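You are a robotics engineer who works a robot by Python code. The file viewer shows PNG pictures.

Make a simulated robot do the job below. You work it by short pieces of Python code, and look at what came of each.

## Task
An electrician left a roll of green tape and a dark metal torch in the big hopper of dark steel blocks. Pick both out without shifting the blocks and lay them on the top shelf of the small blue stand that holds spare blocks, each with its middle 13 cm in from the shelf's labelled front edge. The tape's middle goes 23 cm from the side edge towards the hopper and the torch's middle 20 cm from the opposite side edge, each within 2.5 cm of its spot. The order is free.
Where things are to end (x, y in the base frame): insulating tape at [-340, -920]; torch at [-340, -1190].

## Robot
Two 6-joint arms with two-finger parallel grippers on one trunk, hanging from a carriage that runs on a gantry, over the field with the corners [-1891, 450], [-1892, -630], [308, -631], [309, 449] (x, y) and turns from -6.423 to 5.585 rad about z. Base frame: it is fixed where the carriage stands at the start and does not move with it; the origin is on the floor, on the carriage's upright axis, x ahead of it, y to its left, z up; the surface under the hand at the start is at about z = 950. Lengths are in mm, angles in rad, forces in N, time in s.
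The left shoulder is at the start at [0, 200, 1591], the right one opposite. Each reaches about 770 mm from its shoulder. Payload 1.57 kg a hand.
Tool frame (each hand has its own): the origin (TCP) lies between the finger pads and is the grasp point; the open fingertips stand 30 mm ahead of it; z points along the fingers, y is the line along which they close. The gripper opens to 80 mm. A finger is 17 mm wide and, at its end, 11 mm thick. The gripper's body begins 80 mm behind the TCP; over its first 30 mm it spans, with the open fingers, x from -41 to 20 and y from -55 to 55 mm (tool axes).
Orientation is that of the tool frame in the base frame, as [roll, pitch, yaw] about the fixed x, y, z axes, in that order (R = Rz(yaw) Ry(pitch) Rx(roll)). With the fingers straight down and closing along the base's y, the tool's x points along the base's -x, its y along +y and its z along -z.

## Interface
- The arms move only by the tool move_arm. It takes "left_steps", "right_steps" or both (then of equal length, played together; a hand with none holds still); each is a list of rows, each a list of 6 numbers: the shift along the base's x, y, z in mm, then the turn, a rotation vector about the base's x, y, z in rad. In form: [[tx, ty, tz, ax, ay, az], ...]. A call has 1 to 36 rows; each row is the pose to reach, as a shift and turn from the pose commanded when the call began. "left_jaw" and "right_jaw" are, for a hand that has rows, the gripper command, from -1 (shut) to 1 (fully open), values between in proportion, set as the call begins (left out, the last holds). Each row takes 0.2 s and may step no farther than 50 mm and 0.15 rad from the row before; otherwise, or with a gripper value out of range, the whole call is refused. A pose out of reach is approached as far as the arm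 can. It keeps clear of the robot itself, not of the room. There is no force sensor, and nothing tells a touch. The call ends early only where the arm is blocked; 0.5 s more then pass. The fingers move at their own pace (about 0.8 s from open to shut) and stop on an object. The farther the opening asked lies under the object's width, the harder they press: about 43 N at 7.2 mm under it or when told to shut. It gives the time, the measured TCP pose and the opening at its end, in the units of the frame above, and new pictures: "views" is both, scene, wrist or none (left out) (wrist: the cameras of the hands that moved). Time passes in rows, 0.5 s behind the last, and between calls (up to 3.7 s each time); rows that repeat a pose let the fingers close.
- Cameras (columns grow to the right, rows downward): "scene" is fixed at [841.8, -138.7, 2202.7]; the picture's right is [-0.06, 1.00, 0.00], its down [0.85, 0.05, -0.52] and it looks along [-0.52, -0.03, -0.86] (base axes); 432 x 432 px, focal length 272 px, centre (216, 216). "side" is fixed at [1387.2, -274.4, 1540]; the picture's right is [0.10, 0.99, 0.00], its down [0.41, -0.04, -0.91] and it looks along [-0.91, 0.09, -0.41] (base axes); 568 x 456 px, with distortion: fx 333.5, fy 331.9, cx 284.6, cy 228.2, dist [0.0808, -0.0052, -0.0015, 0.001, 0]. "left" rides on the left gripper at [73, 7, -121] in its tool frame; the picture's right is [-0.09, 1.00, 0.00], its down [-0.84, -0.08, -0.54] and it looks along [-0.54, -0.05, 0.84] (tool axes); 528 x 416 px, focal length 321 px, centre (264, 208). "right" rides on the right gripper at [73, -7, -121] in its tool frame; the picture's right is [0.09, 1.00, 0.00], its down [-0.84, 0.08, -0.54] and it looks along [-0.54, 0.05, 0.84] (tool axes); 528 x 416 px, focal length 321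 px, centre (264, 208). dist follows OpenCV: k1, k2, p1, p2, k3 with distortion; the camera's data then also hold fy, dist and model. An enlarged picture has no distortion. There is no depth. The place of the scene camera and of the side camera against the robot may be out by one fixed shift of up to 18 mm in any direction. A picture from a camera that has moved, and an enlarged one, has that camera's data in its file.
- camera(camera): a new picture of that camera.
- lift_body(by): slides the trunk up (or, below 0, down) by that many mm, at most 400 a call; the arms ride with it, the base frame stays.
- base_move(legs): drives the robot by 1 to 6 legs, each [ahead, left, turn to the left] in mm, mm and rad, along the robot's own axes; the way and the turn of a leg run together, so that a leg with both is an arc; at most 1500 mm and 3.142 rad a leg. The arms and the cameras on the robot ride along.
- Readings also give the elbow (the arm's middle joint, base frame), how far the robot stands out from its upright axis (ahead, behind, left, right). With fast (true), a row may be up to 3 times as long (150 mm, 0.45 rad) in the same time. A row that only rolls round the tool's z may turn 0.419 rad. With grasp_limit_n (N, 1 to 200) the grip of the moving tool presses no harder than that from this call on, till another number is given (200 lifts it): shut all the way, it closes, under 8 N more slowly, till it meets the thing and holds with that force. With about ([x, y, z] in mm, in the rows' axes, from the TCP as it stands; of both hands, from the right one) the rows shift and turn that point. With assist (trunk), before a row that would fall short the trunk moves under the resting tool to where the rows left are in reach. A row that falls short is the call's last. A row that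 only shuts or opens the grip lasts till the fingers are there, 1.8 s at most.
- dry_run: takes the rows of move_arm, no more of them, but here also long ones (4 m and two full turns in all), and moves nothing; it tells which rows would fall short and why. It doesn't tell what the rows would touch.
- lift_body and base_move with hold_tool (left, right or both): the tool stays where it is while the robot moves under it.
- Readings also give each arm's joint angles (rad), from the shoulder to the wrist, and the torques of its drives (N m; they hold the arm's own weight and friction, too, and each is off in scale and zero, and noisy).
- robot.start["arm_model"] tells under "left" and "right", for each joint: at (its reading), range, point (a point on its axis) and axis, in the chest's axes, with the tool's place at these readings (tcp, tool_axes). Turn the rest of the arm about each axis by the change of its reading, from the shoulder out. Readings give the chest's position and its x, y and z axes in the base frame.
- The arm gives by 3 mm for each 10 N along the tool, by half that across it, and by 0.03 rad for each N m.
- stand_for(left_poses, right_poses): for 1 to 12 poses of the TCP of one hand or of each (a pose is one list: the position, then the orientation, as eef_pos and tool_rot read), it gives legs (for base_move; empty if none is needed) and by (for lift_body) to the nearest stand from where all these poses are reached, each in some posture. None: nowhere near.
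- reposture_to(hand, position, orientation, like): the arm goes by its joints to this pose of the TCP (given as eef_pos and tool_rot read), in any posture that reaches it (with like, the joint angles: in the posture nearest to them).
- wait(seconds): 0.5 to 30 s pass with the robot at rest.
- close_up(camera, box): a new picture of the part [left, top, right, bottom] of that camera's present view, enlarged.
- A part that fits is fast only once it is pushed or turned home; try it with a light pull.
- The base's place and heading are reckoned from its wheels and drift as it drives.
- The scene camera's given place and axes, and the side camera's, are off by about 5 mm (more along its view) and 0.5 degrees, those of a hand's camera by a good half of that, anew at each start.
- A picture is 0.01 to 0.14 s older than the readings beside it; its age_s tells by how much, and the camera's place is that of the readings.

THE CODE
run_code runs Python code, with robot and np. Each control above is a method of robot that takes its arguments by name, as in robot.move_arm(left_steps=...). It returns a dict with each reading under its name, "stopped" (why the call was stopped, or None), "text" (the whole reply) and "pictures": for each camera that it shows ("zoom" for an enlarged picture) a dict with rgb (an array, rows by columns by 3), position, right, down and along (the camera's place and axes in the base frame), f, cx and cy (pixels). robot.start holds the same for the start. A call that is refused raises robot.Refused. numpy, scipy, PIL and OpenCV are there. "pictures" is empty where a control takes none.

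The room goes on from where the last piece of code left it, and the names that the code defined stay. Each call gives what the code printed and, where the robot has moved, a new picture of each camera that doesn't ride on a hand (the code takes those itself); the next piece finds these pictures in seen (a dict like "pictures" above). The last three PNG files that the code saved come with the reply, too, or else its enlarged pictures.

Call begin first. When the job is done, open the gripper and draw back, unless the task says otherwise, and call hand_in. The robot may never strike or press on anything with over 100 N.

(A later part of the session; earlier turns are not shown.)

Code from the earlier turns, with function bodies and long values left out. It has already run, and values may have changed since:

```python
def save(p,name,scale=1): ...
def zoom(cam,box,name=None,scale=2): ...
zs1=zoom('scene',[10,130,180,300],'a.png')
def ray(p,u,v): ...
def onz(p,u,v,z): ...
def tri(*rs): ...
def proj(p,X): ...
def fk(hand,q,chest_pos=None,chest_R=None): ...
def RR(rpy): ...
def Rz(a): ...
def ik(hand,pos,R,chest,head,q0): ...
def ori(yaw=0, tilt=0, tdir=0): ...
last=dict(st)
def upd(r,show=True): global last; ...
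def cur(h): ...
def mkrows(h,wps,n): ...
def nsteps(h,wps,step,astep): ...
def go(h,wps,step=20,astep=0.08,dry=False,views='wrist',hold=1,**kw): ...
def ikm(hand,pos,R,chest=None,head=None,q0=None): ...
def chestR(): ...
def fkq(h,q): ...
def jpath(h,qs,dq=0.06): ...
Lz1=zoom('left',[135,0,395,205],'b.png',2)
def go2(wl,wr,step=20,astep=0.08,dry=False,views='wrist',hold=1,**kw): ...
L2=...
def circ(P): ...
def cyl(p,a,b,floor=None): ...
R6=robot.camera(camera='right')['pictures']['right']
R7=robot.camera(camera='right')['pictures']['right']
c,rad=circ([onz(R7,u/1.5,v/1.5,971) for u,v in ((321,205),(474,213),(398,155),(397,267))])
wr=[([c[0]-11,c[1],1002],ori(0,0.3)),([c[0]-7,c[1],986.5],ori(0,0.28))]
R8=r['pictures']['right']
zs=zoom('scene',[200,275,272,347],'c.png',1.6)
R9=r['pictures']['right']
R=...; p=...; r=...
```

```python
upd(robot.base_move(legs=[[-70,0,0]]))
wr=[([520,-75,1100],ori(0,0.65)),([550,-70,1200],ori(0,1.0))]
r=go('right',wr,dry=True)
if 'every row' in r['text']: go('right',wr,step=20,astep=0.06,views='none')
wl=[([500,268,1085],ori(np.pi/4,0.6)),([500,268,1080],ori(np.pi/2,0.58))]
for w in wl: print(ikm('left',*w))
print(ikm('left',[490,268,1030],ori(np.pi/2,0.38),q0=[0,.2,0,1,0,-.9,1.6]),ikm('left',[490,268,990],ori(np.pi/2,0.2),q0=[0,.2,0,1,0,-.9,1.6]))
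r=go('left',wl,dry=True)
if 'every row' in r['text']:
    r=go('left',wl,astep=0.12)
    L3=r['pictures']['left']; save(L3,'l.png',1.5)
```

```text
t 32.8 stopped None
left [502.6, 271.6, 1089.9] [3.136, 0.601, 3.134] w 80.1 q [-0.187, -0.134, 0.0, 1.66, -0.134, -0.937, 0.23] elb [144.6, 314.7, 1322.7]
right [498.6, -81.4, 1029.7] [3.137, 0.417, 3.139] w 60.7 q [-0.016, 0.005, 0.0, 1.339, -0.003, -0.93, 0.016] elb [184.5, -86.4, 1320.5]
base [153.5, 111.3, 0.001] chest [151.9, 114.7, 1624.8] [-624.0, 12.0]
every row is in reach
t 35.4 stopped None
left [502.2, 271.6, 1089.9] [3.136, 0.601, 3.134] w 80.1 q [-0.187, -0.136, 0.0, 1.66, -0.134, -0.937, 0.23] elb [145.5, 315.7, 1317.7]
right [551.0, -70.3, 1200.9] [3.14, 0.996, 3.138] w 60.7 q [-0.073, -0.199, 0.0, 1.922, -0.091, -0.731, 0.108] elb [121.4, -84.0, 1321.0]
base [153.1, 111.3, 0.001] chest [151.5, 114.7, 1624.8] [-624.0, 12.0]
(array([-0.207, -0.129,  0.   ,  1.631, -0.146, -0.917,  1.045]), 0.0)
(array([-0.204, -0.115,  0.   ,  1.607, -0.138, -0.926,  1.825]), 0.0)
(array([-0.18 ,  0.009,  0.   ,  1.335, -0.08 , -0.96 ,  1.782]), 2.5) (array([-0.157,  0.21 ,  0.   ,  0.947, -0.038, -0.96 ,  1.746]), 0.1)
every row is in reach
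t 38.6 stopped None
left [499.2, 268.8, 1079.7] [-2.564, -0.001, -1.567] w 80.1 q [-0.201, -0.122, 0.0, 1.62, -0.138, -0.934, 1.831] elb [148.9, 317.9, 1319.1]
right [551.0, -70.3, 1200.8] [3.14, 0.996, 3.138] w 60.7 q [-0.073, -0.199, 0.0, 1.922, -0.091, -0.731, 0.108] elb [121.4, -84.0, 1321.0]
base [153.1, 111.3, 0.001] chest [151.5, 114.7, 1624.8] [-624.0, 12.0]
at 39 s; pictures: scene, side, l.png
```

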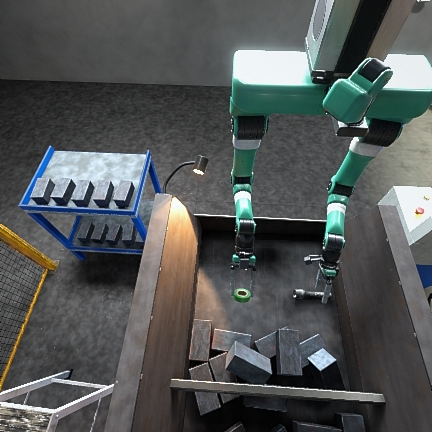

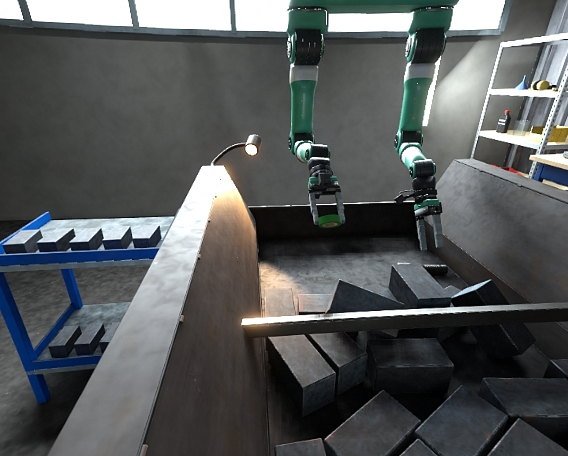

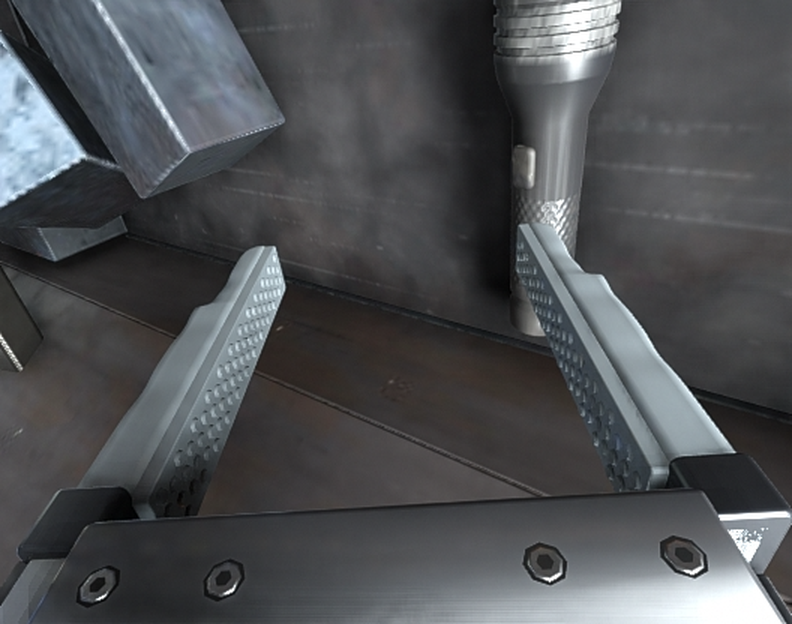

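```python
print('button',tri(ray(Lz1,492/2,418/2),ray(L2,339/1.5,56/1.5),ray(L3,523/1.5,167/1.5)))
def plane(p,a,b):
    o,d1=ray(p,*a);_,d2=ray(p,*b); n=np.cross(d1,d2); return o,n/np.linalg.norm(n)
# centre planes of the body in two views
o1,n1=plane(Lz1,(440/2,339/2),(850/2,292/2)); o2,n2=plane(L3,(549/1.5,130/1.5),(545/1.5,225/1.5))
for y in (200,260,280,340):
    A=np.array([n1,n2,[0,1,0]]);print(np.linalg.solve(A,[n1@o1,n2@o2,y]))
upd(robot.base_move(legs=[[-20,0,0]]))
wl=[([482,270,1040],ori(np.pi/2,0.40))]
print(ikm('left',*wl[0]),ikm('left',[491,270,990],ori(np.pi/2,0.18)))
r=go('left',wl,dry=True)
```

```text
button (array([498.6, 255.6, 985.5]), [1.7, 1.8, 0.3])
[495.421 200.    971.844]
[493.561 260.    969.859]
[492.941 280.    969.197]
[491.082 340.    967.212]
t 39.5 stopped None
left [479.3, 267.6, 1080.9] [-2.564, -0.001, -1.569] w 80.1 q [-0.201, -0.124, 0.0, 1.621, -0.14, -0.934, 1.829] elb [132.5, 313.1, 1318.8]
right [530.5, -70.6, 1201.2] [3.14, 0.996, 3.138] w 60.7 q [-0.073, -0.199, 0.0, 1.922, -0.091, -0.731, 0.108] elb [104.0, -83.4, 1321.8]
base [132.9, 114.3, -0.002] chest [132.7, 113.2, 1624.7] [-624.0, 12.0]
(array([-0.159,  0.014,  0.   ,  1.358, -0.076, -0.96 ,  1.762]), 4.4) (array([-0.132,  0.315,  0.   ,  0.788, -0.03 , -0.925,  1.721]), 0.0)
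left hand would fall short: row 3, 4 (row 3: joint 5 at its end (1 is at the shoulder); short by 12.0 mm and 0.07 rad; no clear posture reaches the last pose from here; it does with the tool turned by [0.0, -0.262, 0.0] rad about the base axes; with assist the robot looks for a place from which the rows are in reach)
at 40 s; pictures: scene, side
```

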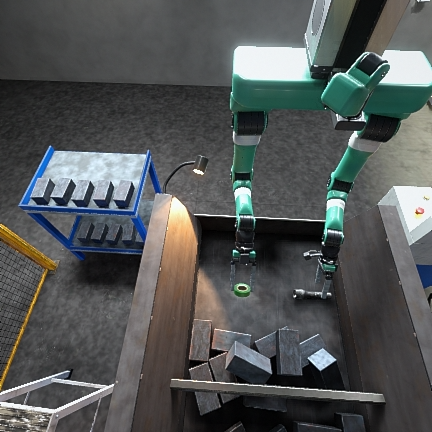

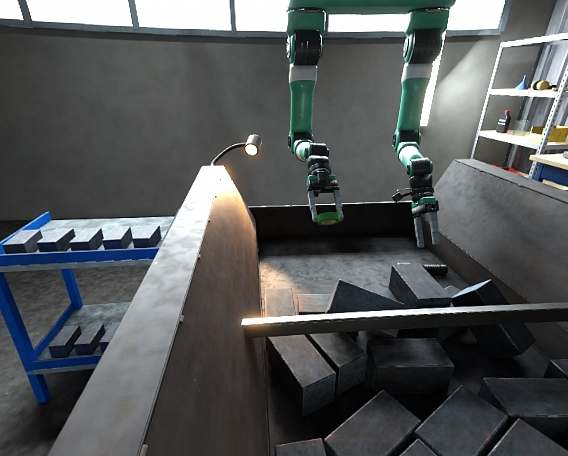

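```python
Y=np.pi/2+0.03
wl=[([482,271,1050],ori(Y,0.48,0.03)),([483,271,1025],ori(Y,0.37,0.03))]
for w in wl: print(ikm('left',*w))
r=go('left',wl,dry=True)
if 'every row' in r['text']:
    r=go('left',wl,step=12,astep=0.04,left_jaw=0.35)
    L4=r['pictures']['left']; save(L4,'l.png',1.5)
    zs=zoom('scene',[278,250,350,322],'c.png',1.6)
```

```text
(array([-0.179, -0.035,  0.   ,  1.443, -0.12 , -0.94 ,  1.83 ]), 0.0)
(array([-0.161,  0.063,  0.   ,  1.261, -0.085, -0.96 ,  1.8  ]), 0.3)
every row is in reach
t 41.2 stopped None
left [484.9, 271.6, 1024.6] [-2.77, 0.001, -1.54] w 53.8 q [-0.161, 0.063, 0.0, 1.262, -0.086, -0.962, 1.803] elb [185.9, 306.1, 1326.3]
right [530.6, -70.6, 1201.2] [3.14, 0.996, 3.138] w 60.7 q [-0.073, -0.199, 0.0, 1.922, -0.091, -0.731, 0.11] elb [104.0, -83.4, 1321.8]
base [133.0, 114.3, -0.002] chest [132.8, 113.2, 1624.7] [-624.0, 12.0]
c.png {'position': array([ 841.8, -138.7, 2202.7]), 'right': array([-0.056,  0.998,  0.   ]), 'down': array([ 0.854,  0.048, -0.518]), 'along': array([-0.517, -0.029, -0.855]), 'f': 1633.4, 'cx': -372.0, 'cy': -204.0, 'age_s': 0.043} (432, 432, 3)
at 41 s; pictures: scene, side, l.png, c.png
```

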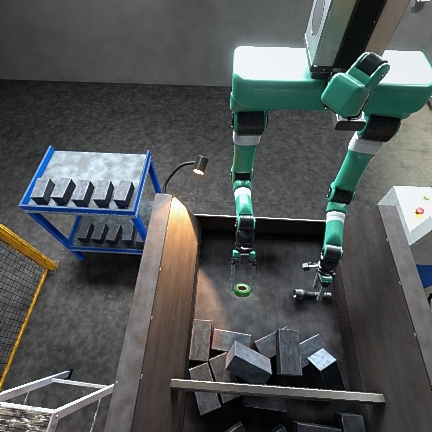

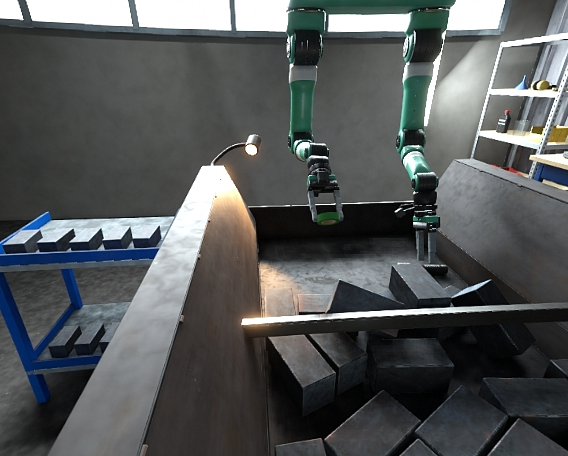

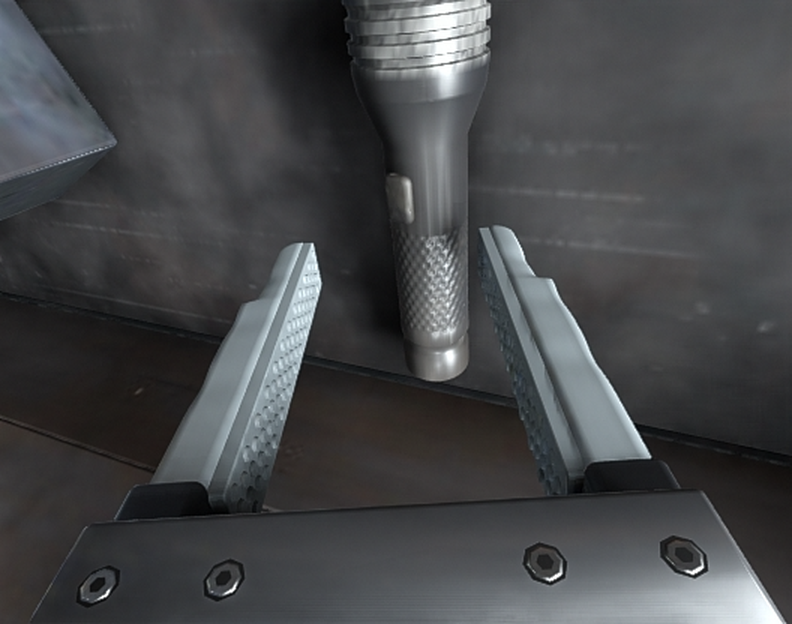

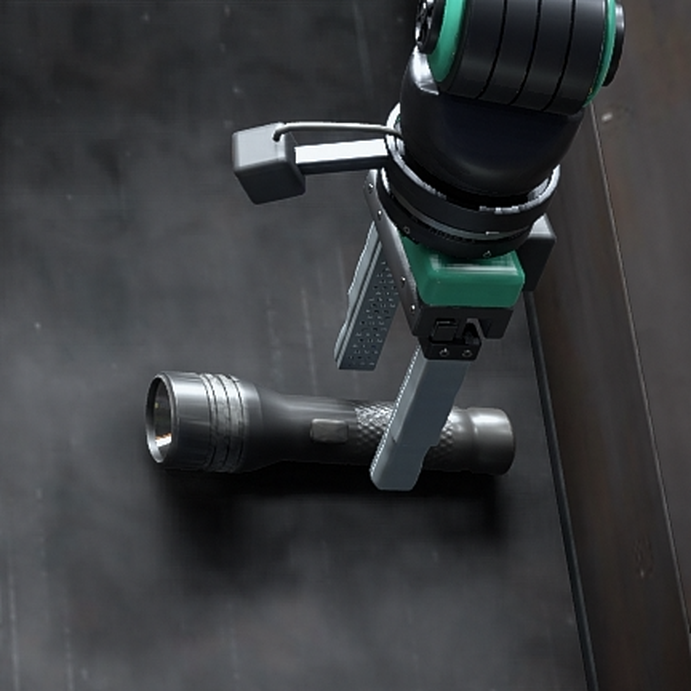

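```python
o3,n3=plane(L4,(426/1.5,150/1.5),(435/1.5,330/1.5))
for y in (200,272,340):
    A=np.array([n1,n3,[0,1,0]]);print(np.linalg.solve(A,[n1@o1,n3@o3,y]))
print('button',tri(ray(Lz1,492/2,418/2),ray(L4,401/1.5,198/1.5)))
A=np.array([n1,n3,[0,1,0]]);T=np.linalg.solve(A,[n1@o1,n3@o3,272])
x0=(T[0]+493.2)/2
wl=[([x0-8,272,1007],ori(Y,0.29,0.03)),([x0-4,272,991],ori(Y,0.18,0.03))]
r=go('left',wl,dry=True)
if 'every row' in r['text']:
    r=go('left',wl,step=6,astep=0.03)
    L5=r['pictures']['left']; save(L5,'l.png',1.5)
    zs=zoom('scene',[278,250,350,322],'c.png',1.6)
```

```text
[490.008 200.    977.245]
[489.732 272.    972.912]
[489.471 340.    968.82 ]
button (array([496.6, 256.5, 986. ]), [1.4, 1.4])
every row is in reach
t 43.1 stopped None
left [486.2, 272.7, 990.9] [-2.963, -0.005, -1.538] w 53.8 q [-0.129, 0.281, 0.0, 0.852, -0.03, -0.955, 1.751] elb [248.3, 299.9, 1342.4]
right [530.5, -70.6, 1201.2] [3.14, 0.996, 3.136] w 60.7 q [-0.073, -0.199, 0.0, 1.922, -0.091, -0.731, 0.108] elb [104.0, -83.4, 1321.8]
base [133.0, 114.3, -0.002] chest [132.7, 113.2, 1624.7] [-624.0, 12.0]
c.png {'position': array([ 841.8, -138.7, 2202.7]), 'right': array([-0.056,  0.998,  0.   ]), 'down': array([ 0.854,  0.048, -0.518]), 'along': array([-0.517, -0.029, -0.855]), 'f': 1633.4, 'cx': -372.0, 'cy': -204.0, 'age_s': 0.03} (432, 432, 3)
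at 43 s; pictures: scene, side, l.png, c.png
```

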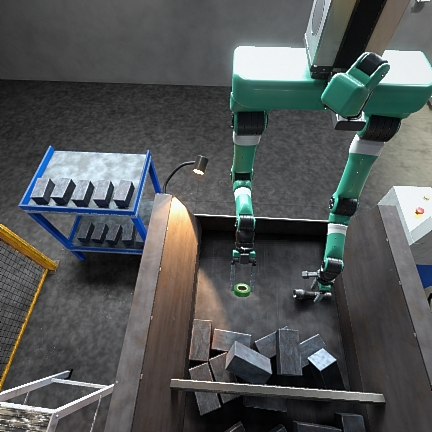

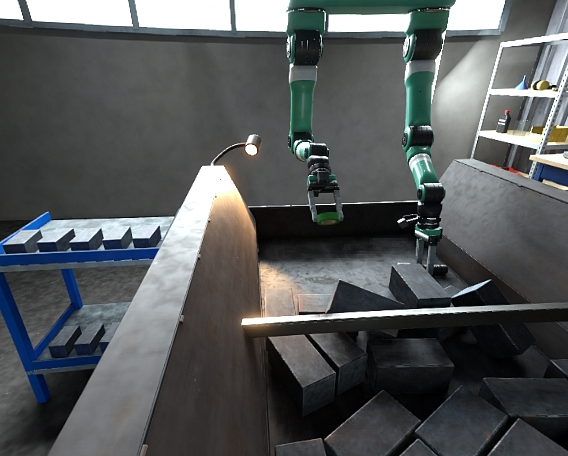

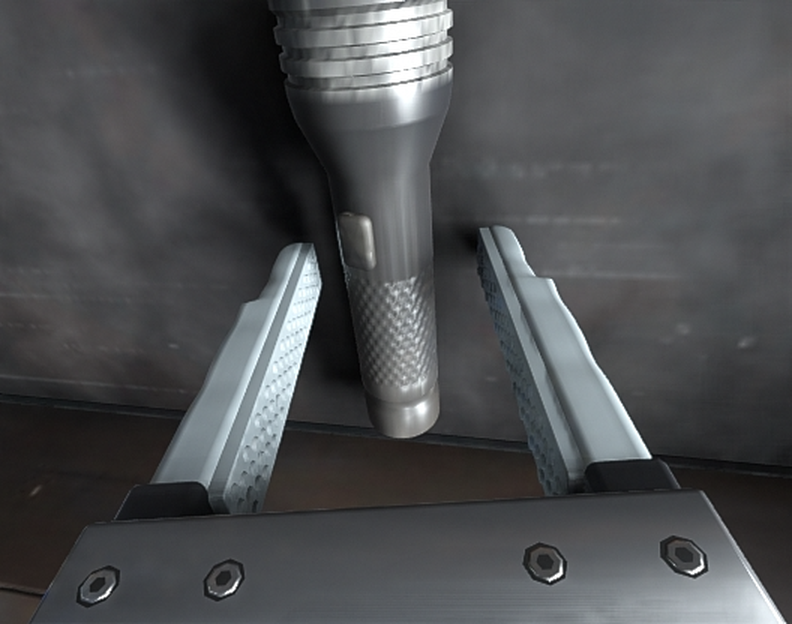

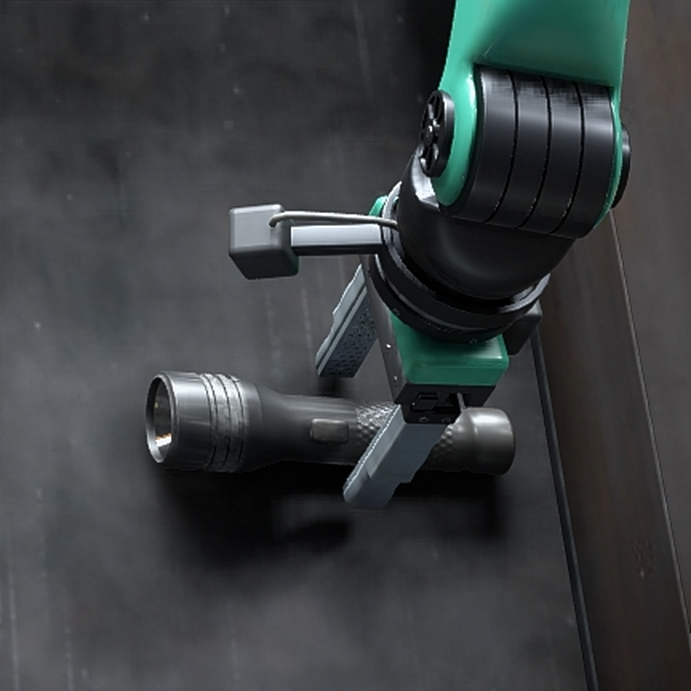

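```python
p,R=cur('left')
r=go('left',[(p+[3,0,-0.5],R)],views='none')
r=upd(robot.move_arm(left_steps=[[0]*6]*7,left_jaw=-1,grasp_limit_n=35,views='wrist'))
torch_grasp=cur('left'); L6=r['pictures']['left']; save(L6,'l.png',1.5)
if 25<last['left_gripper_width']<33:
    p,R=cur('left')
    r=go('left',[(p+[0,0,14],ori(Y,0.28,0.03)),(p+[0,-3,38],ori(Y,0.4,0.03))],step=7,astep=0.04)
    L7=r['pictures']['left']; save(L7,'l2.png',1.5)
    zs=zoom('scene',[278,250,350,322],'c.png',1.6)
```

```text
t 43.7 stopped None
left [488.0, 273.3, 990.8] [-2.965, -0.003, -1.54] w 53.8 q [-0.129, 0.295, 0.0, 0.831, -0.031, -0.948, 1.751] elb [254.3, 299.2, 1343.6]
right [530.7, -70.6, 1201.3] [3.14, 0.996, 3.138] w 60.7 q [-0.073, -0.199, 0.0, 1.922, -0.091, -0.731, 0.11] elb [104.0, -83.4, 1321.8]
base [133.0, 114.3, -0.002] chest [132.8, 113.2, 1624.7] [-624.0, 12.0]
t 46.0 stopped None
left [488.3, 273.4, 990.7] [-2.965, -0.003, -1.54] w 28.6 q [-0.129, 0.297, 0.0, 0.826, -0.031, -0.948, 1.751] elb [253.6, 301.3, 1344.2]
right [530.6, -70.6, 1201.2] [3.14, 0.996, 3.138] w 60.7 q [-0.073, -0.199, 0.0, 1.922, -0.091, -0.731, 0.108] elb [104.0, -83.4, 1321.8]
base [133.0, 114.3, -0.002] chest [132.8, 113.2, 1624.7] [-624.0, 12.0]
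t 48.0 stopped None
left [488.5, 268.7, 1028.7] [-2.74, 0.001, -1.538] w 28.6 q [-0.178, 0.056, 0.0, 1.278, -0.105, -0.942, 1.829] elb [183.5, 303.3, 1323.6]
right [530.4, -70.7, 1201.2] [3.14, 0.996, 3.138] w 60.7 q [-0.073, -0.199, 0.0, 1.922, -0.091, -0.733, 0.108] elb [104.0, -83.4, 1321.8]
base [133.0, 114.3, -0.002] chest [132.6, 113.2, 1624.6] [-624.0, 12.0]
c.png {'position': array([ 841.8, -138.7, 2202.7]), 'right': array([-0.056,  0.998,  0.   ]), 'down': array([ 0.854,  0.048, -0.518]), 'along': array([-0.517, -0.029, -0.855]), 'f': 1633.4, 'cx': -372.0, 'cy': -204.0, 'age_s': 0.024} (432, 432, 3)
at 48 s; pictures: scene, side, l.png, l2.png, c.png
```

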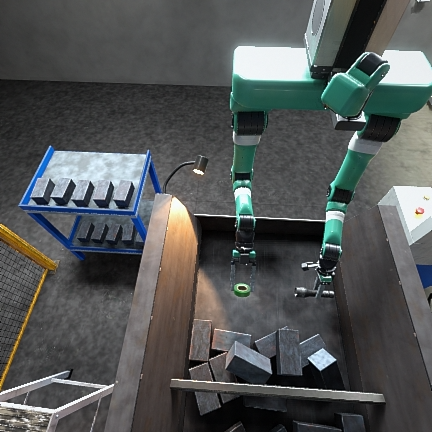

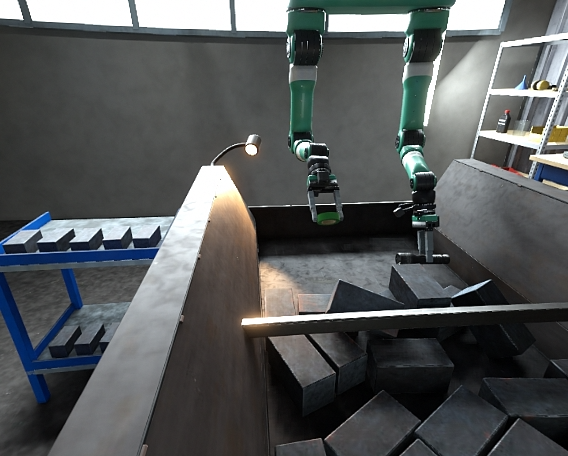

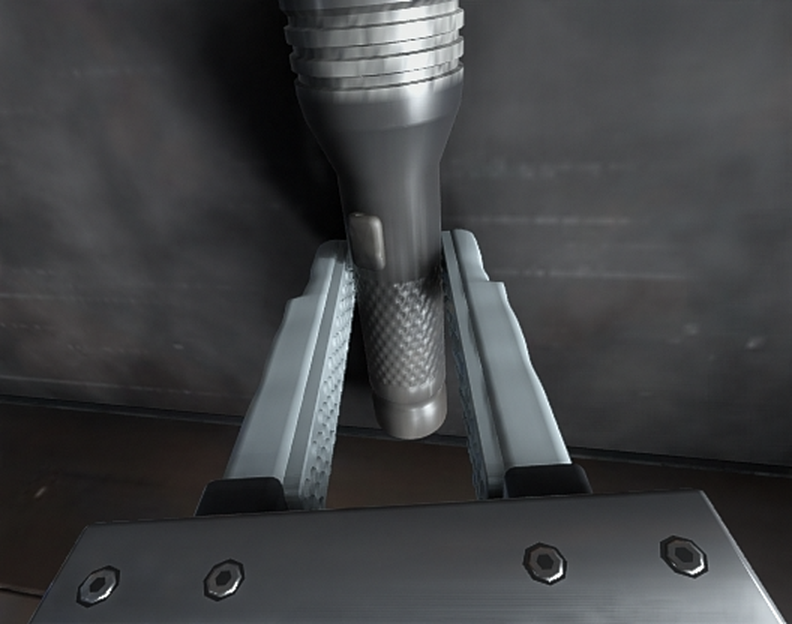

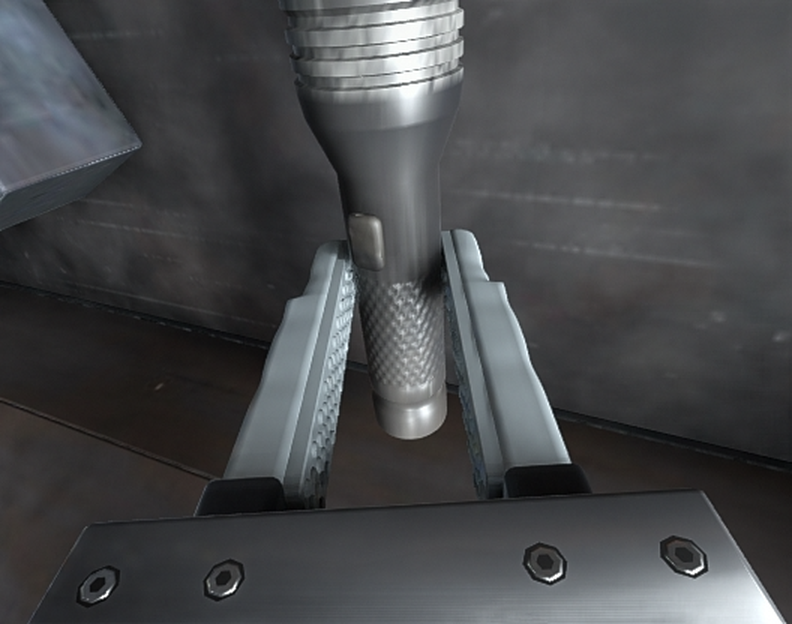

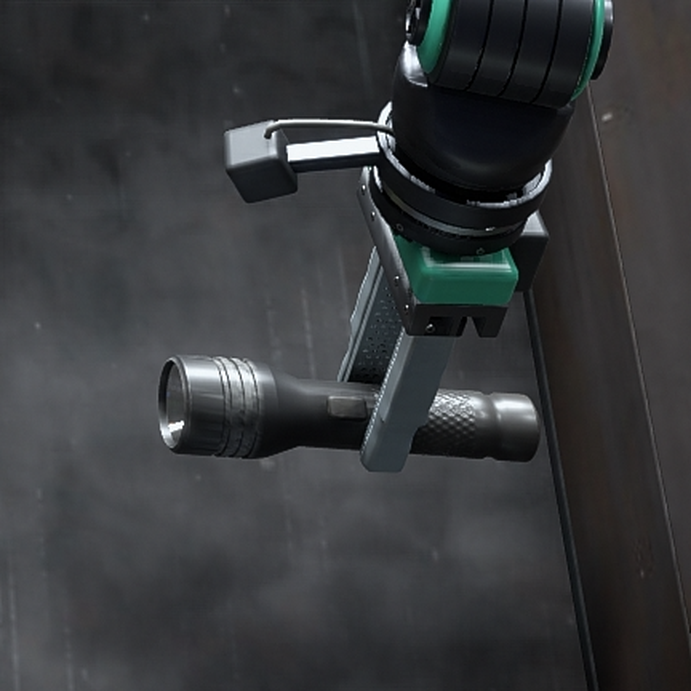

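```python
wl=[([495,265,1100],ori(np.pi/2,0.68)),([530,265,1200],ori(np.pi/2,1.0))]
r=go('left',wl,dry=True)
if 'every row' in r['text']:
    r=go('left',wl,step=15,astep=0.05)
    L8=r['pictures']['left']; save(L8,'l.png',1.5)
    hz=zoom('scene',[180,200,360,380],'c.png',2)
    print(r['stands out'])
```

```text
every row is in reach
t 51.2 stopped None
left [529.3, 262.9, 1200.0] [-2.141, 0.0, -1.572] w 28.6 q [-0.229, -0.194, 0.0, 1.911, -0.284, -0.75, 1.908] elb [108.6, 320.0, 1322.0]
right [530.5, -70.6, 1201.1] [3.14, 0.996, 3.138] w 60.7 q [-0.073, -0.199, 0.0, 1.922, -0.091, -0.731, 0.108] elb [104.0, -83.4, 1321.8]
base [133.0, 114.3, -0.002] chest [132.7, 113.2, 1624.6] [-624.0, 12.0]
c.png {'position': array([ 841.8, -138.7, 2202.7]), 'right': array([-0.056,  0.998,  0.   ]), 'down': array([ 0.854,  0.048, -0.518]), 'along': array([-0.517, -0.029, -0.855]), 'f': 653.4, 'cx': 86.4, 'cy': 38.4, 'age_s': 0.031} (432, 432, 3)
[435.0, 94.0, 275.0, 267.0]
at 51 s; pictures: scene, side, l.png, c.png
```

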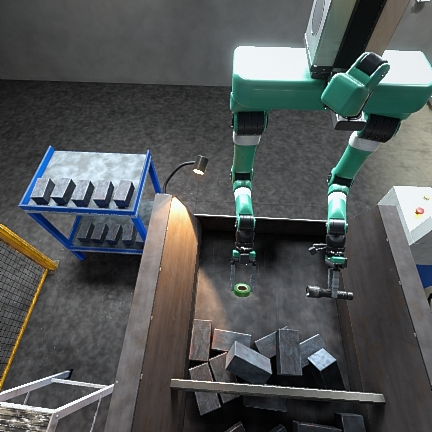

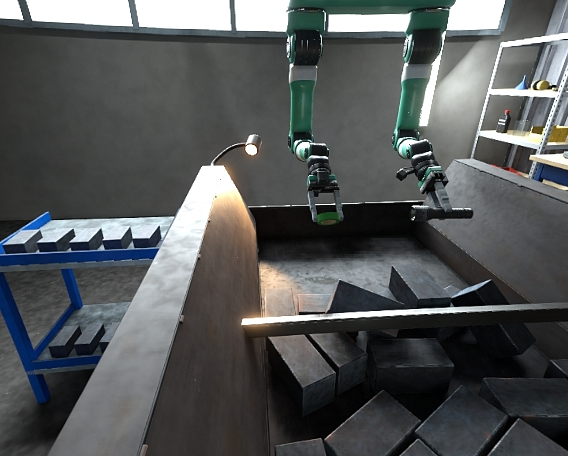

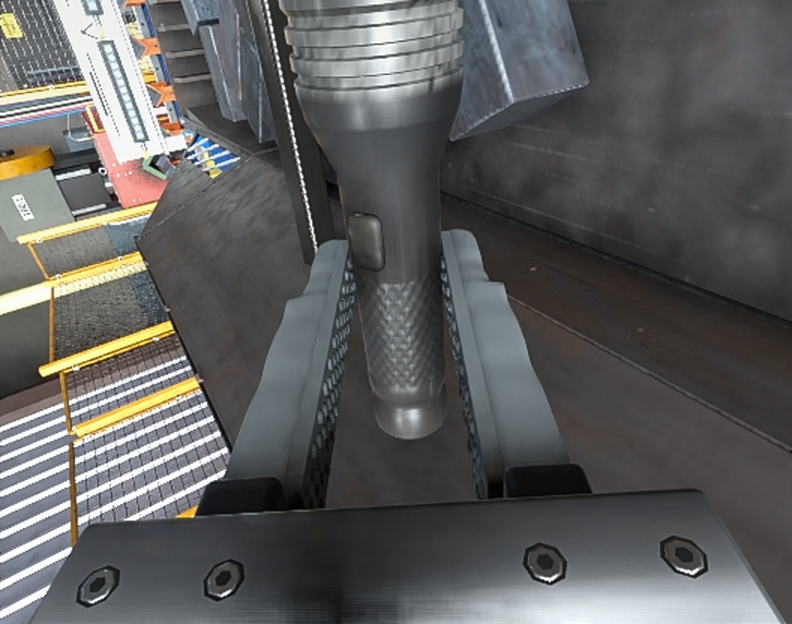

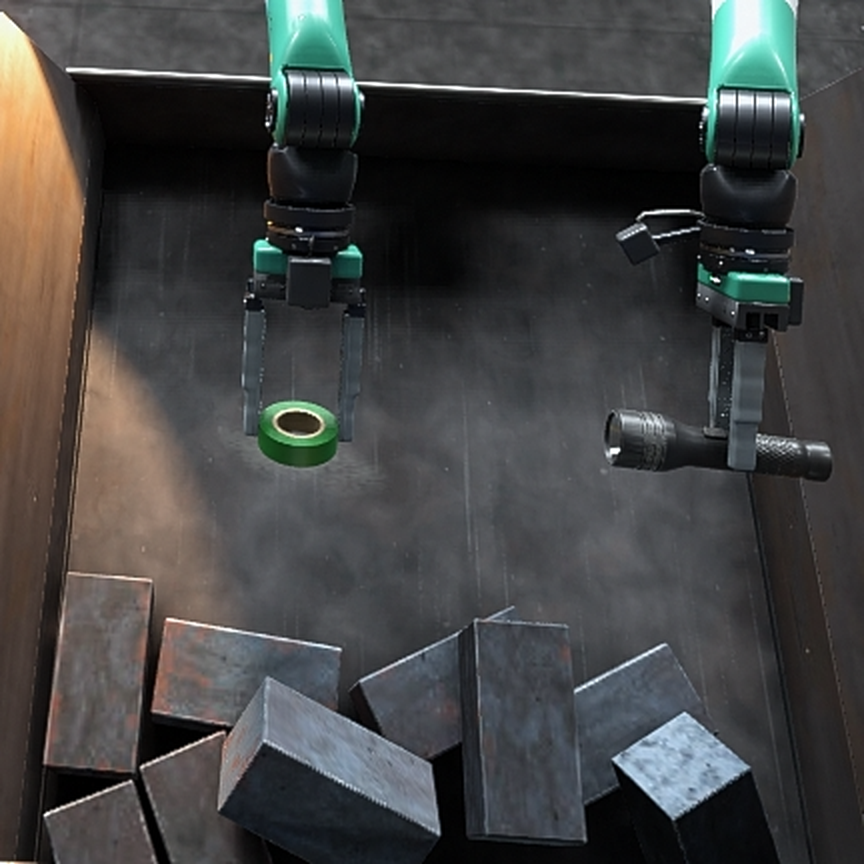

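```python
upd(robot.base_move(legs=[[-930,0,0]]))
Rv=robot.camera(camera='right')['pictures']['right']; save(Rv,'r.png',1.5)
```

```text
t 56.1 stopped None
left [-403.2, 267.8, 1200.3] [-2.143, 0.0, -1.566] w 28.6 q [-0.229, -0.192, 0.0, 1.911, -0.284, -0.752, 1.908] elb [-825.3, 319.7, 1320.8]
right [-400.8, -69.0, 1200.7] [3.141, 0.995, -3.14] w 60.7 q [-0.073, -0.199, 0.0, 1.922, -0.091, -0.731, 0.108] elb [-826.5, -87.1, 1320.1]
base [-800.4, 113.5, 0.005] chest [-800.4, 113.3, 1624.3] [-624.0, 12.0]
at 56 s; pictures: scene, side, r.png
```

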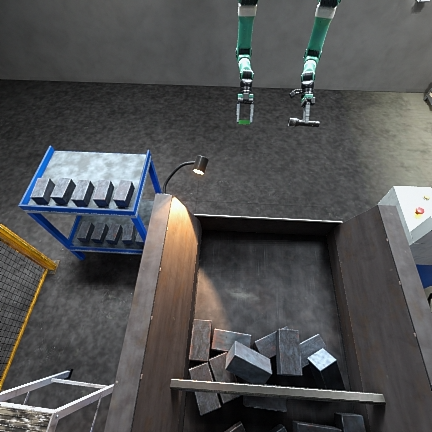

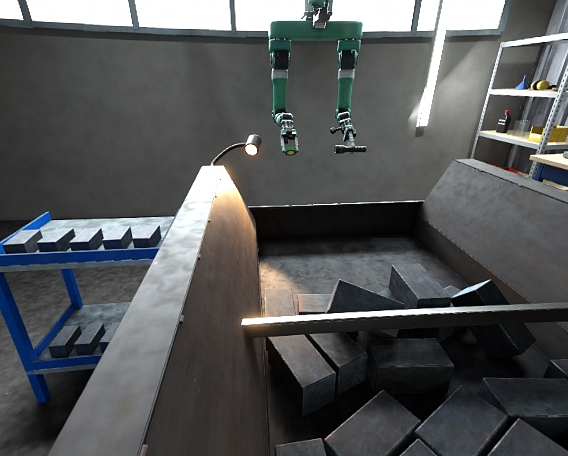

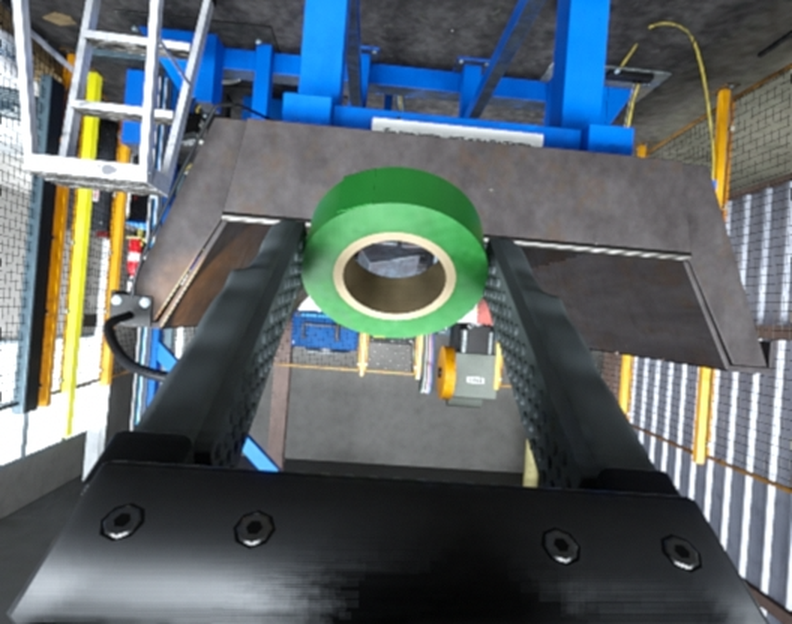

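```python
upd(robot.base_move(legs=[[-100,-735,0]]))
p,R=cur('right')
wr=[([p[0]-10,-900,1110],ori(0,0.68))]
print(ikm('right',*wr[0]))
r=go('right',wr,dry=True)
if 'every row' in r['text']:
    r=go('right',wr,step=15,astep=0.05)
    Rs1=r['pictures']['right']; save(Rs1,'r.png',2)
    zs=zoom('scene',[10,60,180,230],'c.png',2)
```

```text
t 60.2 stopped None
left [-502.4, -471.2, 1200.9] [-2.143, 0.0, -1.56] w 28.6 q [-0.229, -0.192, 0.0, 1.911, -0.284, -0.752, 1.906] elb [-925.6, -422.2, 1320.2]
right [-496.9, -807.7, 1200.6] [3.14, 0.993, -3.13] w 60.7 q [-0.073, -0.199, 0.0, 1.922, -0.091, -0.731, 0.11] elb [-923.1, -828.8, 1320.3]
base [-897.8, -628.8, 0.008] chest [-896.6, -625.9, 1623.7] [-624.0, 12.0]
(array([ 0.302, -0.035,  0.   ,  1.6  ,  0.231, -0.919, -0.372]), 0.0)
every row is in reach
t 62.5 stopped None
left [-502.5, -471.4, 1200.8] [-2.143, 0.0, -1.56] w 28.6 q [-0.229, -0.192, 0.0, 1.911, -0.284, -0.752, 1.908] elb [-925.0, -423.7, 1322.5]
right [-505.6, -899.3, 1109.8] [3.141, 0.678, 3.136] w 60.7 q [0.293, -0.037, 0.0, 1.6, 0.218, -0.918, -0.351] elb [-874.1, -832.4, 1321.9]
base [-897.8, -629.0, 0.006] chest [-896.6, -626.2, 1623.7] [-624.0, 12.0]
c.png {'position': array([ 841.8, -138.7, 2202.7]), 'right': array([-0.056,  0.998,  0.   ]), 'down': array([ 0.854,  0.048, -0.518]), 'along': array([-0.517, -0.029, -0.855]), 'f': 691.8, 'cx': 523.5, 'cy': 396.4, 'age_s': 0.039} (432, 432, 3)
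at 63 s; pictures: scene, side, r.png, c.png
```

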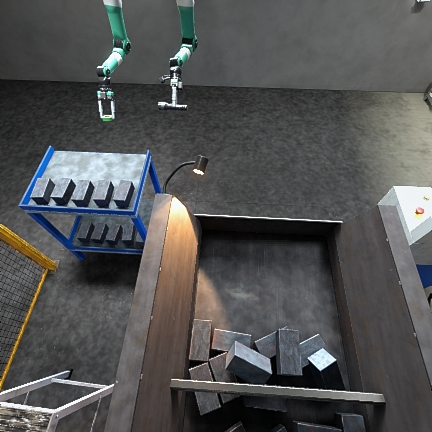

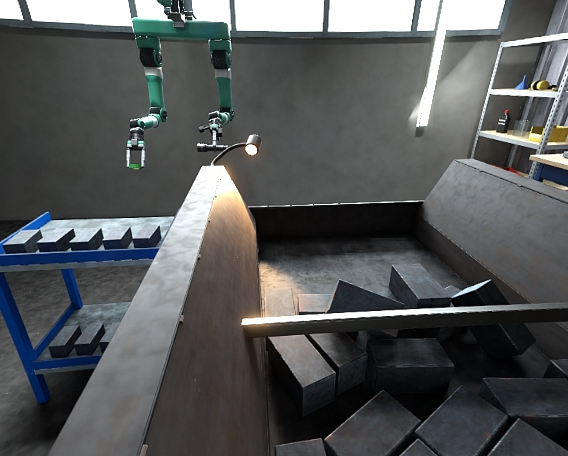

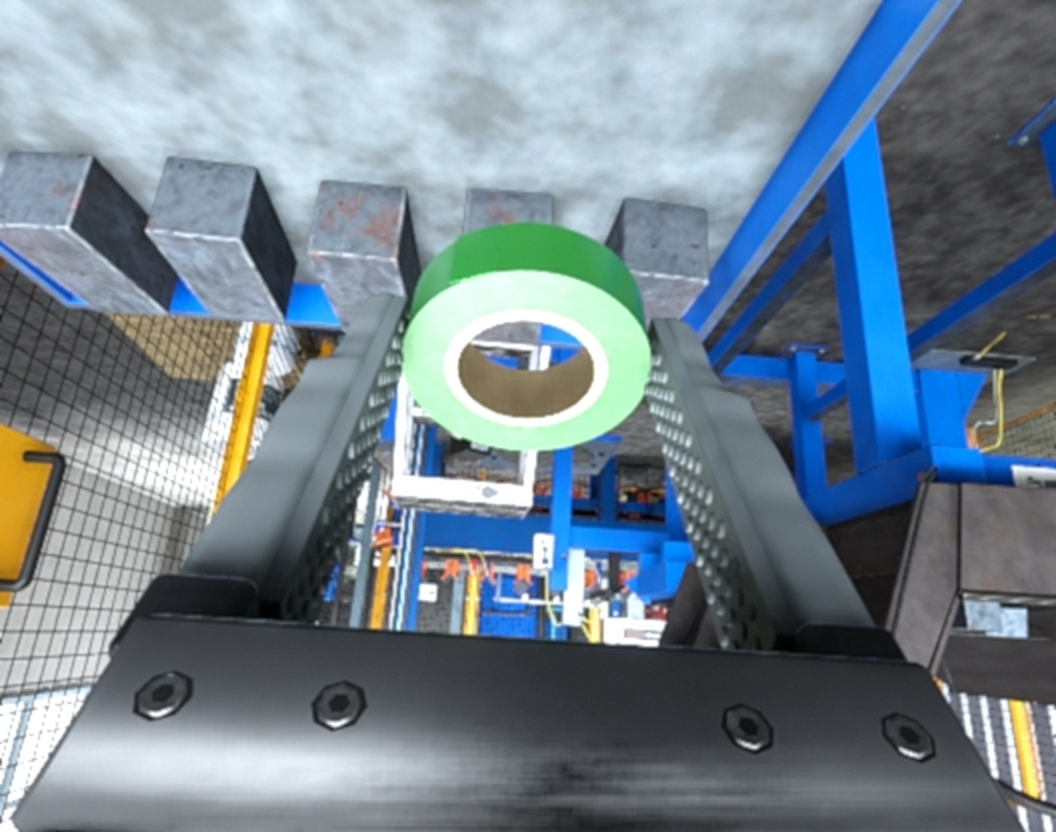

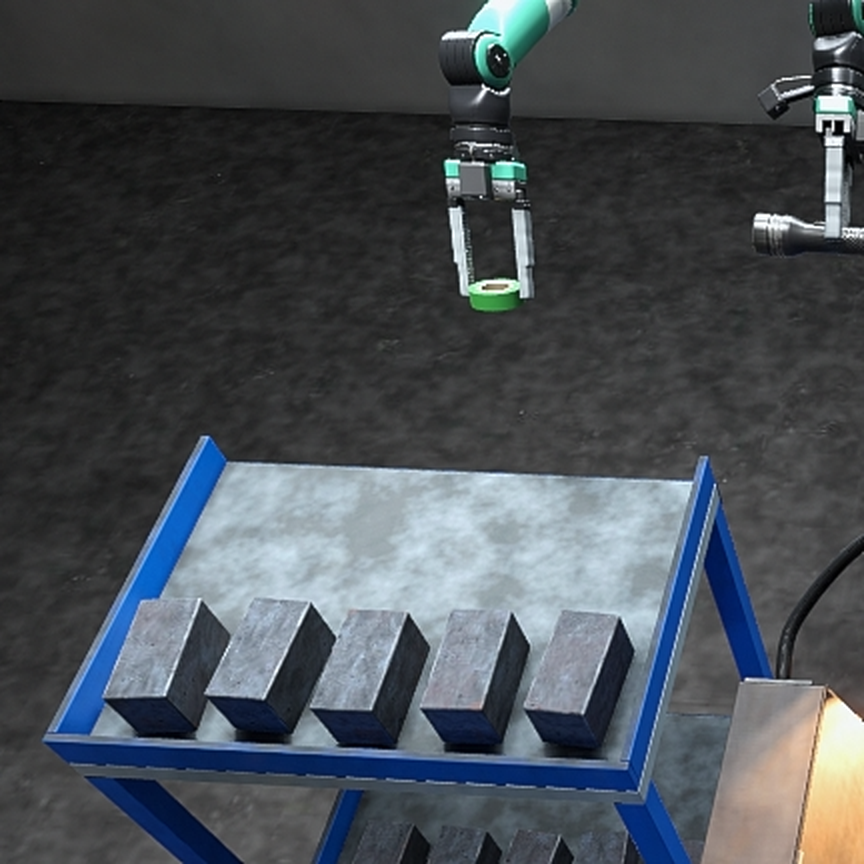

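```python
upd(robot.base_move(legs=[[-200,0,0]]))
Rs2=robot.camera(camera='right')['pictures']['right']; save(Rs2,'r.png',2)
upd(robot.lift_body(by=-140))
Rs3=robot.camera(camera='right')['pictures']['right']; save(Rs3,'r2.png',2)
```

```text
t 64.3 stopped None
left [-702.1, -470.1, 1201.1] [-2.143, 0.0, -1.559] w 28.6 q [-0.229, -0.192, 0.0, 1.911, -0.284, -0.754, 1.906] elb [-1122.7, -420.0, 1322.0]
right [-704.3, -898.0, 1110.3] [-3.141, 0.679, 3.138] w 60.7 q [0.291, -0.037, 0.0, 1.6, 0.218, -0.916, -0.349] elb [-1071.6, -833.6, 1320.0]
base [-1095.1, -625.8, 0.015] chest [-1096.7, -626.5, 1625.5] [-624.0, 12.0]
t 66.5 stopped None
left [-703.2, -470.2, 1059.8] [-2.142, 0.0, -1.559] w 28.6 q [-0.229, -0.192, 0.0, 1.904, -0.286, -0.745, 1.909] elb [-1123.9, -419.9, 1182.5]
right [-706.8, -899.0, 970.6] [-3.141, 0.679, 3.138] w 60.7 q [0.293, -0.037, 0.0, 1.593, 0.22, -0.909, -0.354] elb [-1070.9, -831.9, 1182.7]
base [-1094.6, -627.6, 0.012] chest [-1096.3, -626.5, 1486.8] [-484.0, 152.0]
at 66 s; pictures: scene, side, r.png, r2.png
```

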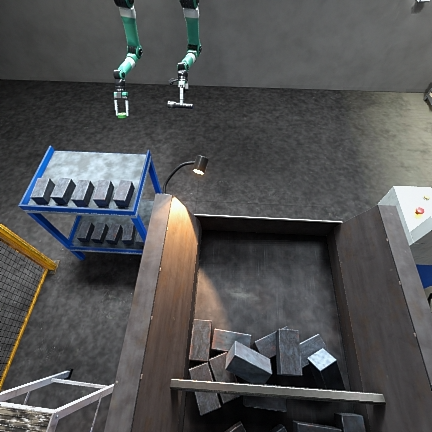

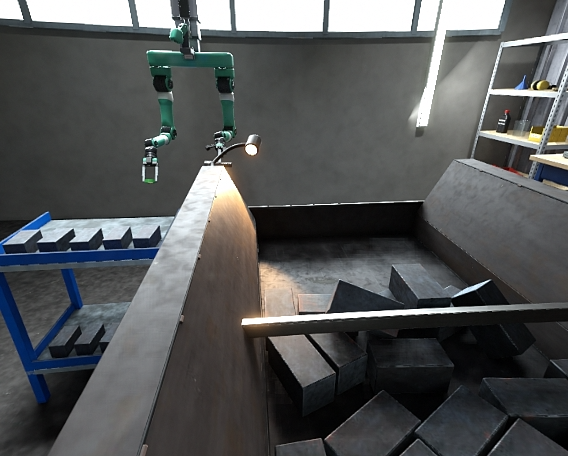

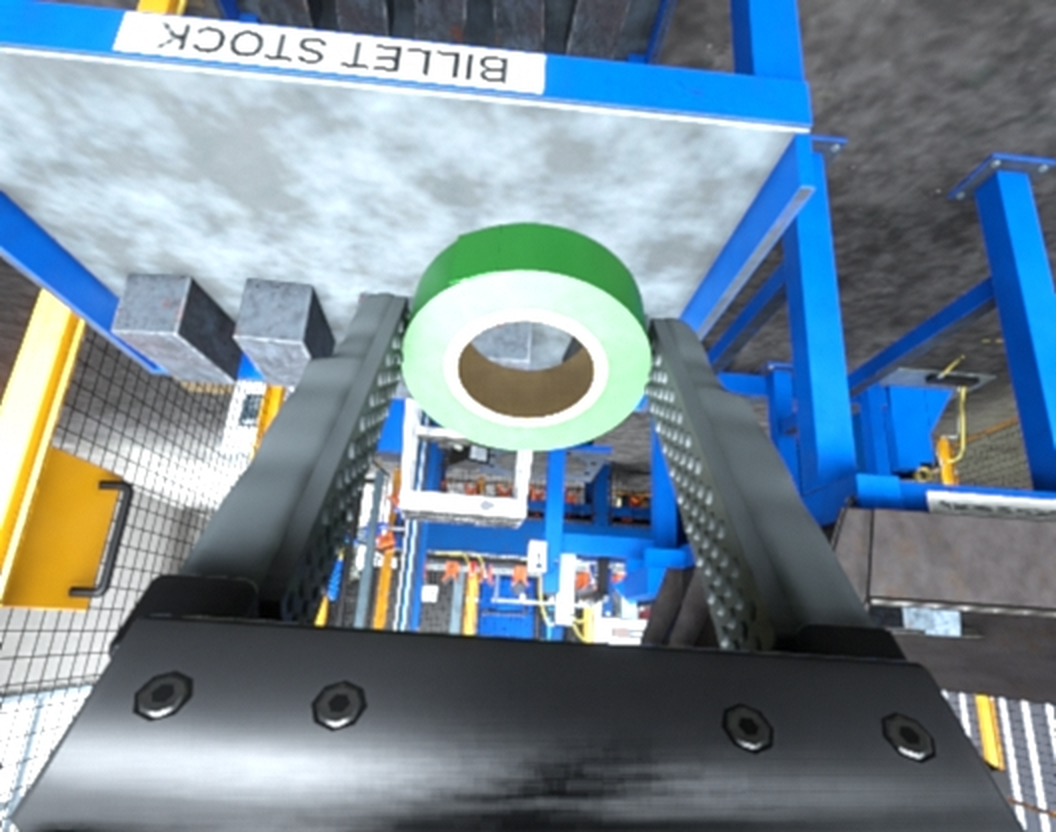

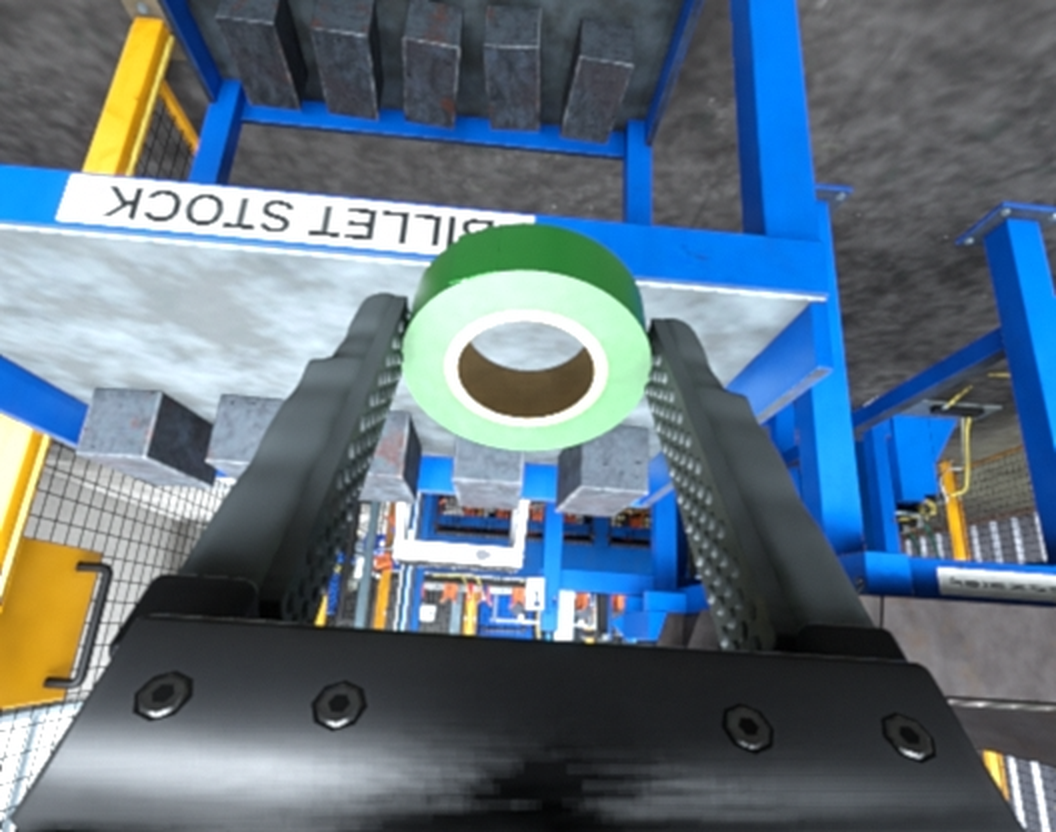

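```python
def T2(*a): return tri(*[ray(p,u/2,v/2) for p,u,v in a])
print('shelf corner',T2((Rs2,809,132),(Rs3,826,300)))
print('rail top',T2((Rs2,813,188),(Rs3,831,370)))
print('label top end',T2((Rs2,113,51),(Rs3,55,221)))
print('blk1 bottom right',T2((Rs1,92,155),(Rs2,191,275),(Rs3,161,391)))
print('blk1 bottom left',T2((Rs1,9,152),(Rs2,128,273),(Rs3,95,388)))
print('blk2 bottom left',T2((Rs1,167,156),(Rs2,246,279),(Rs3,221,395)))
print('blk5 bottom right',T2((Rs1,707,209),(Rs3,649,428)))
print('blk1 top right',T2((Rs1,70,227),(Rs2,176,335),(Rs3,143,456)))
for z in (795,800,805):
    print(z,onz(Rs2,809/2,132/2,z),onz(Rs2,0,53/2,z),onz(Rs3,826/2,300/2,z),onz(Rs3,0,230/2,z))
print('scene', onz(zs1,227/2,105/2,800),onz(zs1,691/2,126/2,800))
```

```text
shelf corner (array([-461.3, -688.3,  794. ]), [0.1, 0.1])
rail top (array([-464.8, -691.6,  847.5]), [0.0, 0.0])
label top end (array([ -466.2, -1197.3,   787.8]), [0.7, 0.7])
blk1 bottom right (array([ -171.1, -1264.3,   800.1]), [0.7, 1.3, 1.2])
blk1 bottom left (array([ -164.9, -1336.5,   800.4]), [1.2, 1.7, 1.0])
blk2 bottom left (array([ -181.4, -1197.5,   803.4]), [1.8, 2.5, 1.1])
blk5 bottom right (array([-177.1, -739.3,  802.1]), [0.7, 0.7])
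blk1 top right (array([ -169.2, -1265.3,   871.9]), [2.9, 3.4, 2.5])
795 [-462.216 -688.906  795.   ] [ -461.128 -1275.273   795.   ] [-462.89  -689.166  795.   ] [ -462.056 -1232.949   795.   ]
800 [-467.365 -691.869  800.   ] [ -466.292 -1270.204   800.   ] [-471.268 -693.984  800.   ] [ -470.452 -1225.645   800.   ]
805 [-472.514 -694.832  805.   ] [ -471.456 -1265.134   805.   ] [-479.645 -698.802  805.   ] [ -478.848 -1218.341   805.   ]
scene [ -480.518 -1351.807   800.   ] [-477.426 -701.859  800.   ]
at 66 s; pictures: none, as the robot has not moved
```

```python
upd(robot.lift_body(by=-15),False)
upd(robot.base_move(legs=[[392,-3,0]]))
A=-0.25
wr=[([-350,-917,915],ori(A,0.58,A)),([-350,-917,880],ori(A,0.43,A))]
for w in wr+[([-346.8,-918.3,833],ori(A,0.282,A))]: print(ikm('right',*w))
r=go('right',wr,dry=True)
if 'every row' in r['text']:
    r=go('right',wr,step=12,astep=0.04)
    Rs4=r['pictures']['right']; save(Rs4,'r.png',2)
    zs=zoom('scene',[40,110,160,230],'c.png',2)
    zd=zoom('side',[60,170,200,282],'b.png',1.6)
```

```text
t 69.8 stopped None
left [-309.2, -461.7, 1045.4] [-2.143, -0.001, -1.547] w 28.6 q [-0.229, -0.192, 0.0, 1.908, -0.284, -0.75, 1.908] elb [-732.9, -416.2, 1170.9]
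right [-307.0, -888.8, 955.5] [3.141, 0.68, -3.135] w 60.7 q [0.293, -0.037, 0.0, 1.597, 0.22, -0.913, -0.353] elb [-674.6, -826.9, 1165.4]
base [-700.3, -621.9, 0.026] chest [-700.6, -622.5, 1470.0] [-470.0, 166.0]
(array([ 0.304, -0.091,  0.   ,  1.538,  0.02 , -0.867, -0.036]), 0.0)
(array([ 0.301,  0.029,  0.   ,  1.323,  0.013, -0.922, -0.03 ]), 0.0)
(array([ 0.3  ,  0.235,  0.   ,  0.877,  0.009, -0.83 , -0.029]), 0.0)
every row is in reach
t 72.4 stopped None
left [-307.3, -461.7, 1046.0] [-2.143, -0.001, -1.547] w 28.6 q [-0.229, -0.192, 0.0, 1.908, -0.284, -0.749, 1.908] elb [-725.6, -418.1, 1167.4]
right [-347.8, -916.8, 880.5] [-3.141, 0.423, 2.889] w 60.7 q [0.298, 0.037, 0.0, 1.316, 0.01, -0.929, -0.028] elb [-654.5, -834.3, 1169.7]
base [-699.8, -621.9, 0.026] chest [-699.9, -622.2, 1470.1] [-470.0, 166.0]
c.png {'position': array([ 841.8, -138.7, 2202.7]), 'right': array([-0.056,  0.998,  0.   ]), 'down': array([ 0.854,  0.048, -0.518]), 'along': array([-0.517, -0.029, -0.855]), 'f': 980.0, 'cx': 633.6, 'cy': 381.6, 'age_s': 0.044} (432, 432, 3)
b.png {'position': array([1387.2, -274.4, 1540. ]), 'right': array([0.1  , 0.995, 0.   ]), 'down': array([ 0.412, -0.041, -0.91 ]), 'along': array([-0.906,  0.091, -0.414]), 'f': 1352.1, 'cx': 895.5, 'cy': 234.8, 'age_s': 0.049} (453, 568, 3)
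at 72 s; pictures: scene, side, r.png, c.png, b.png
```

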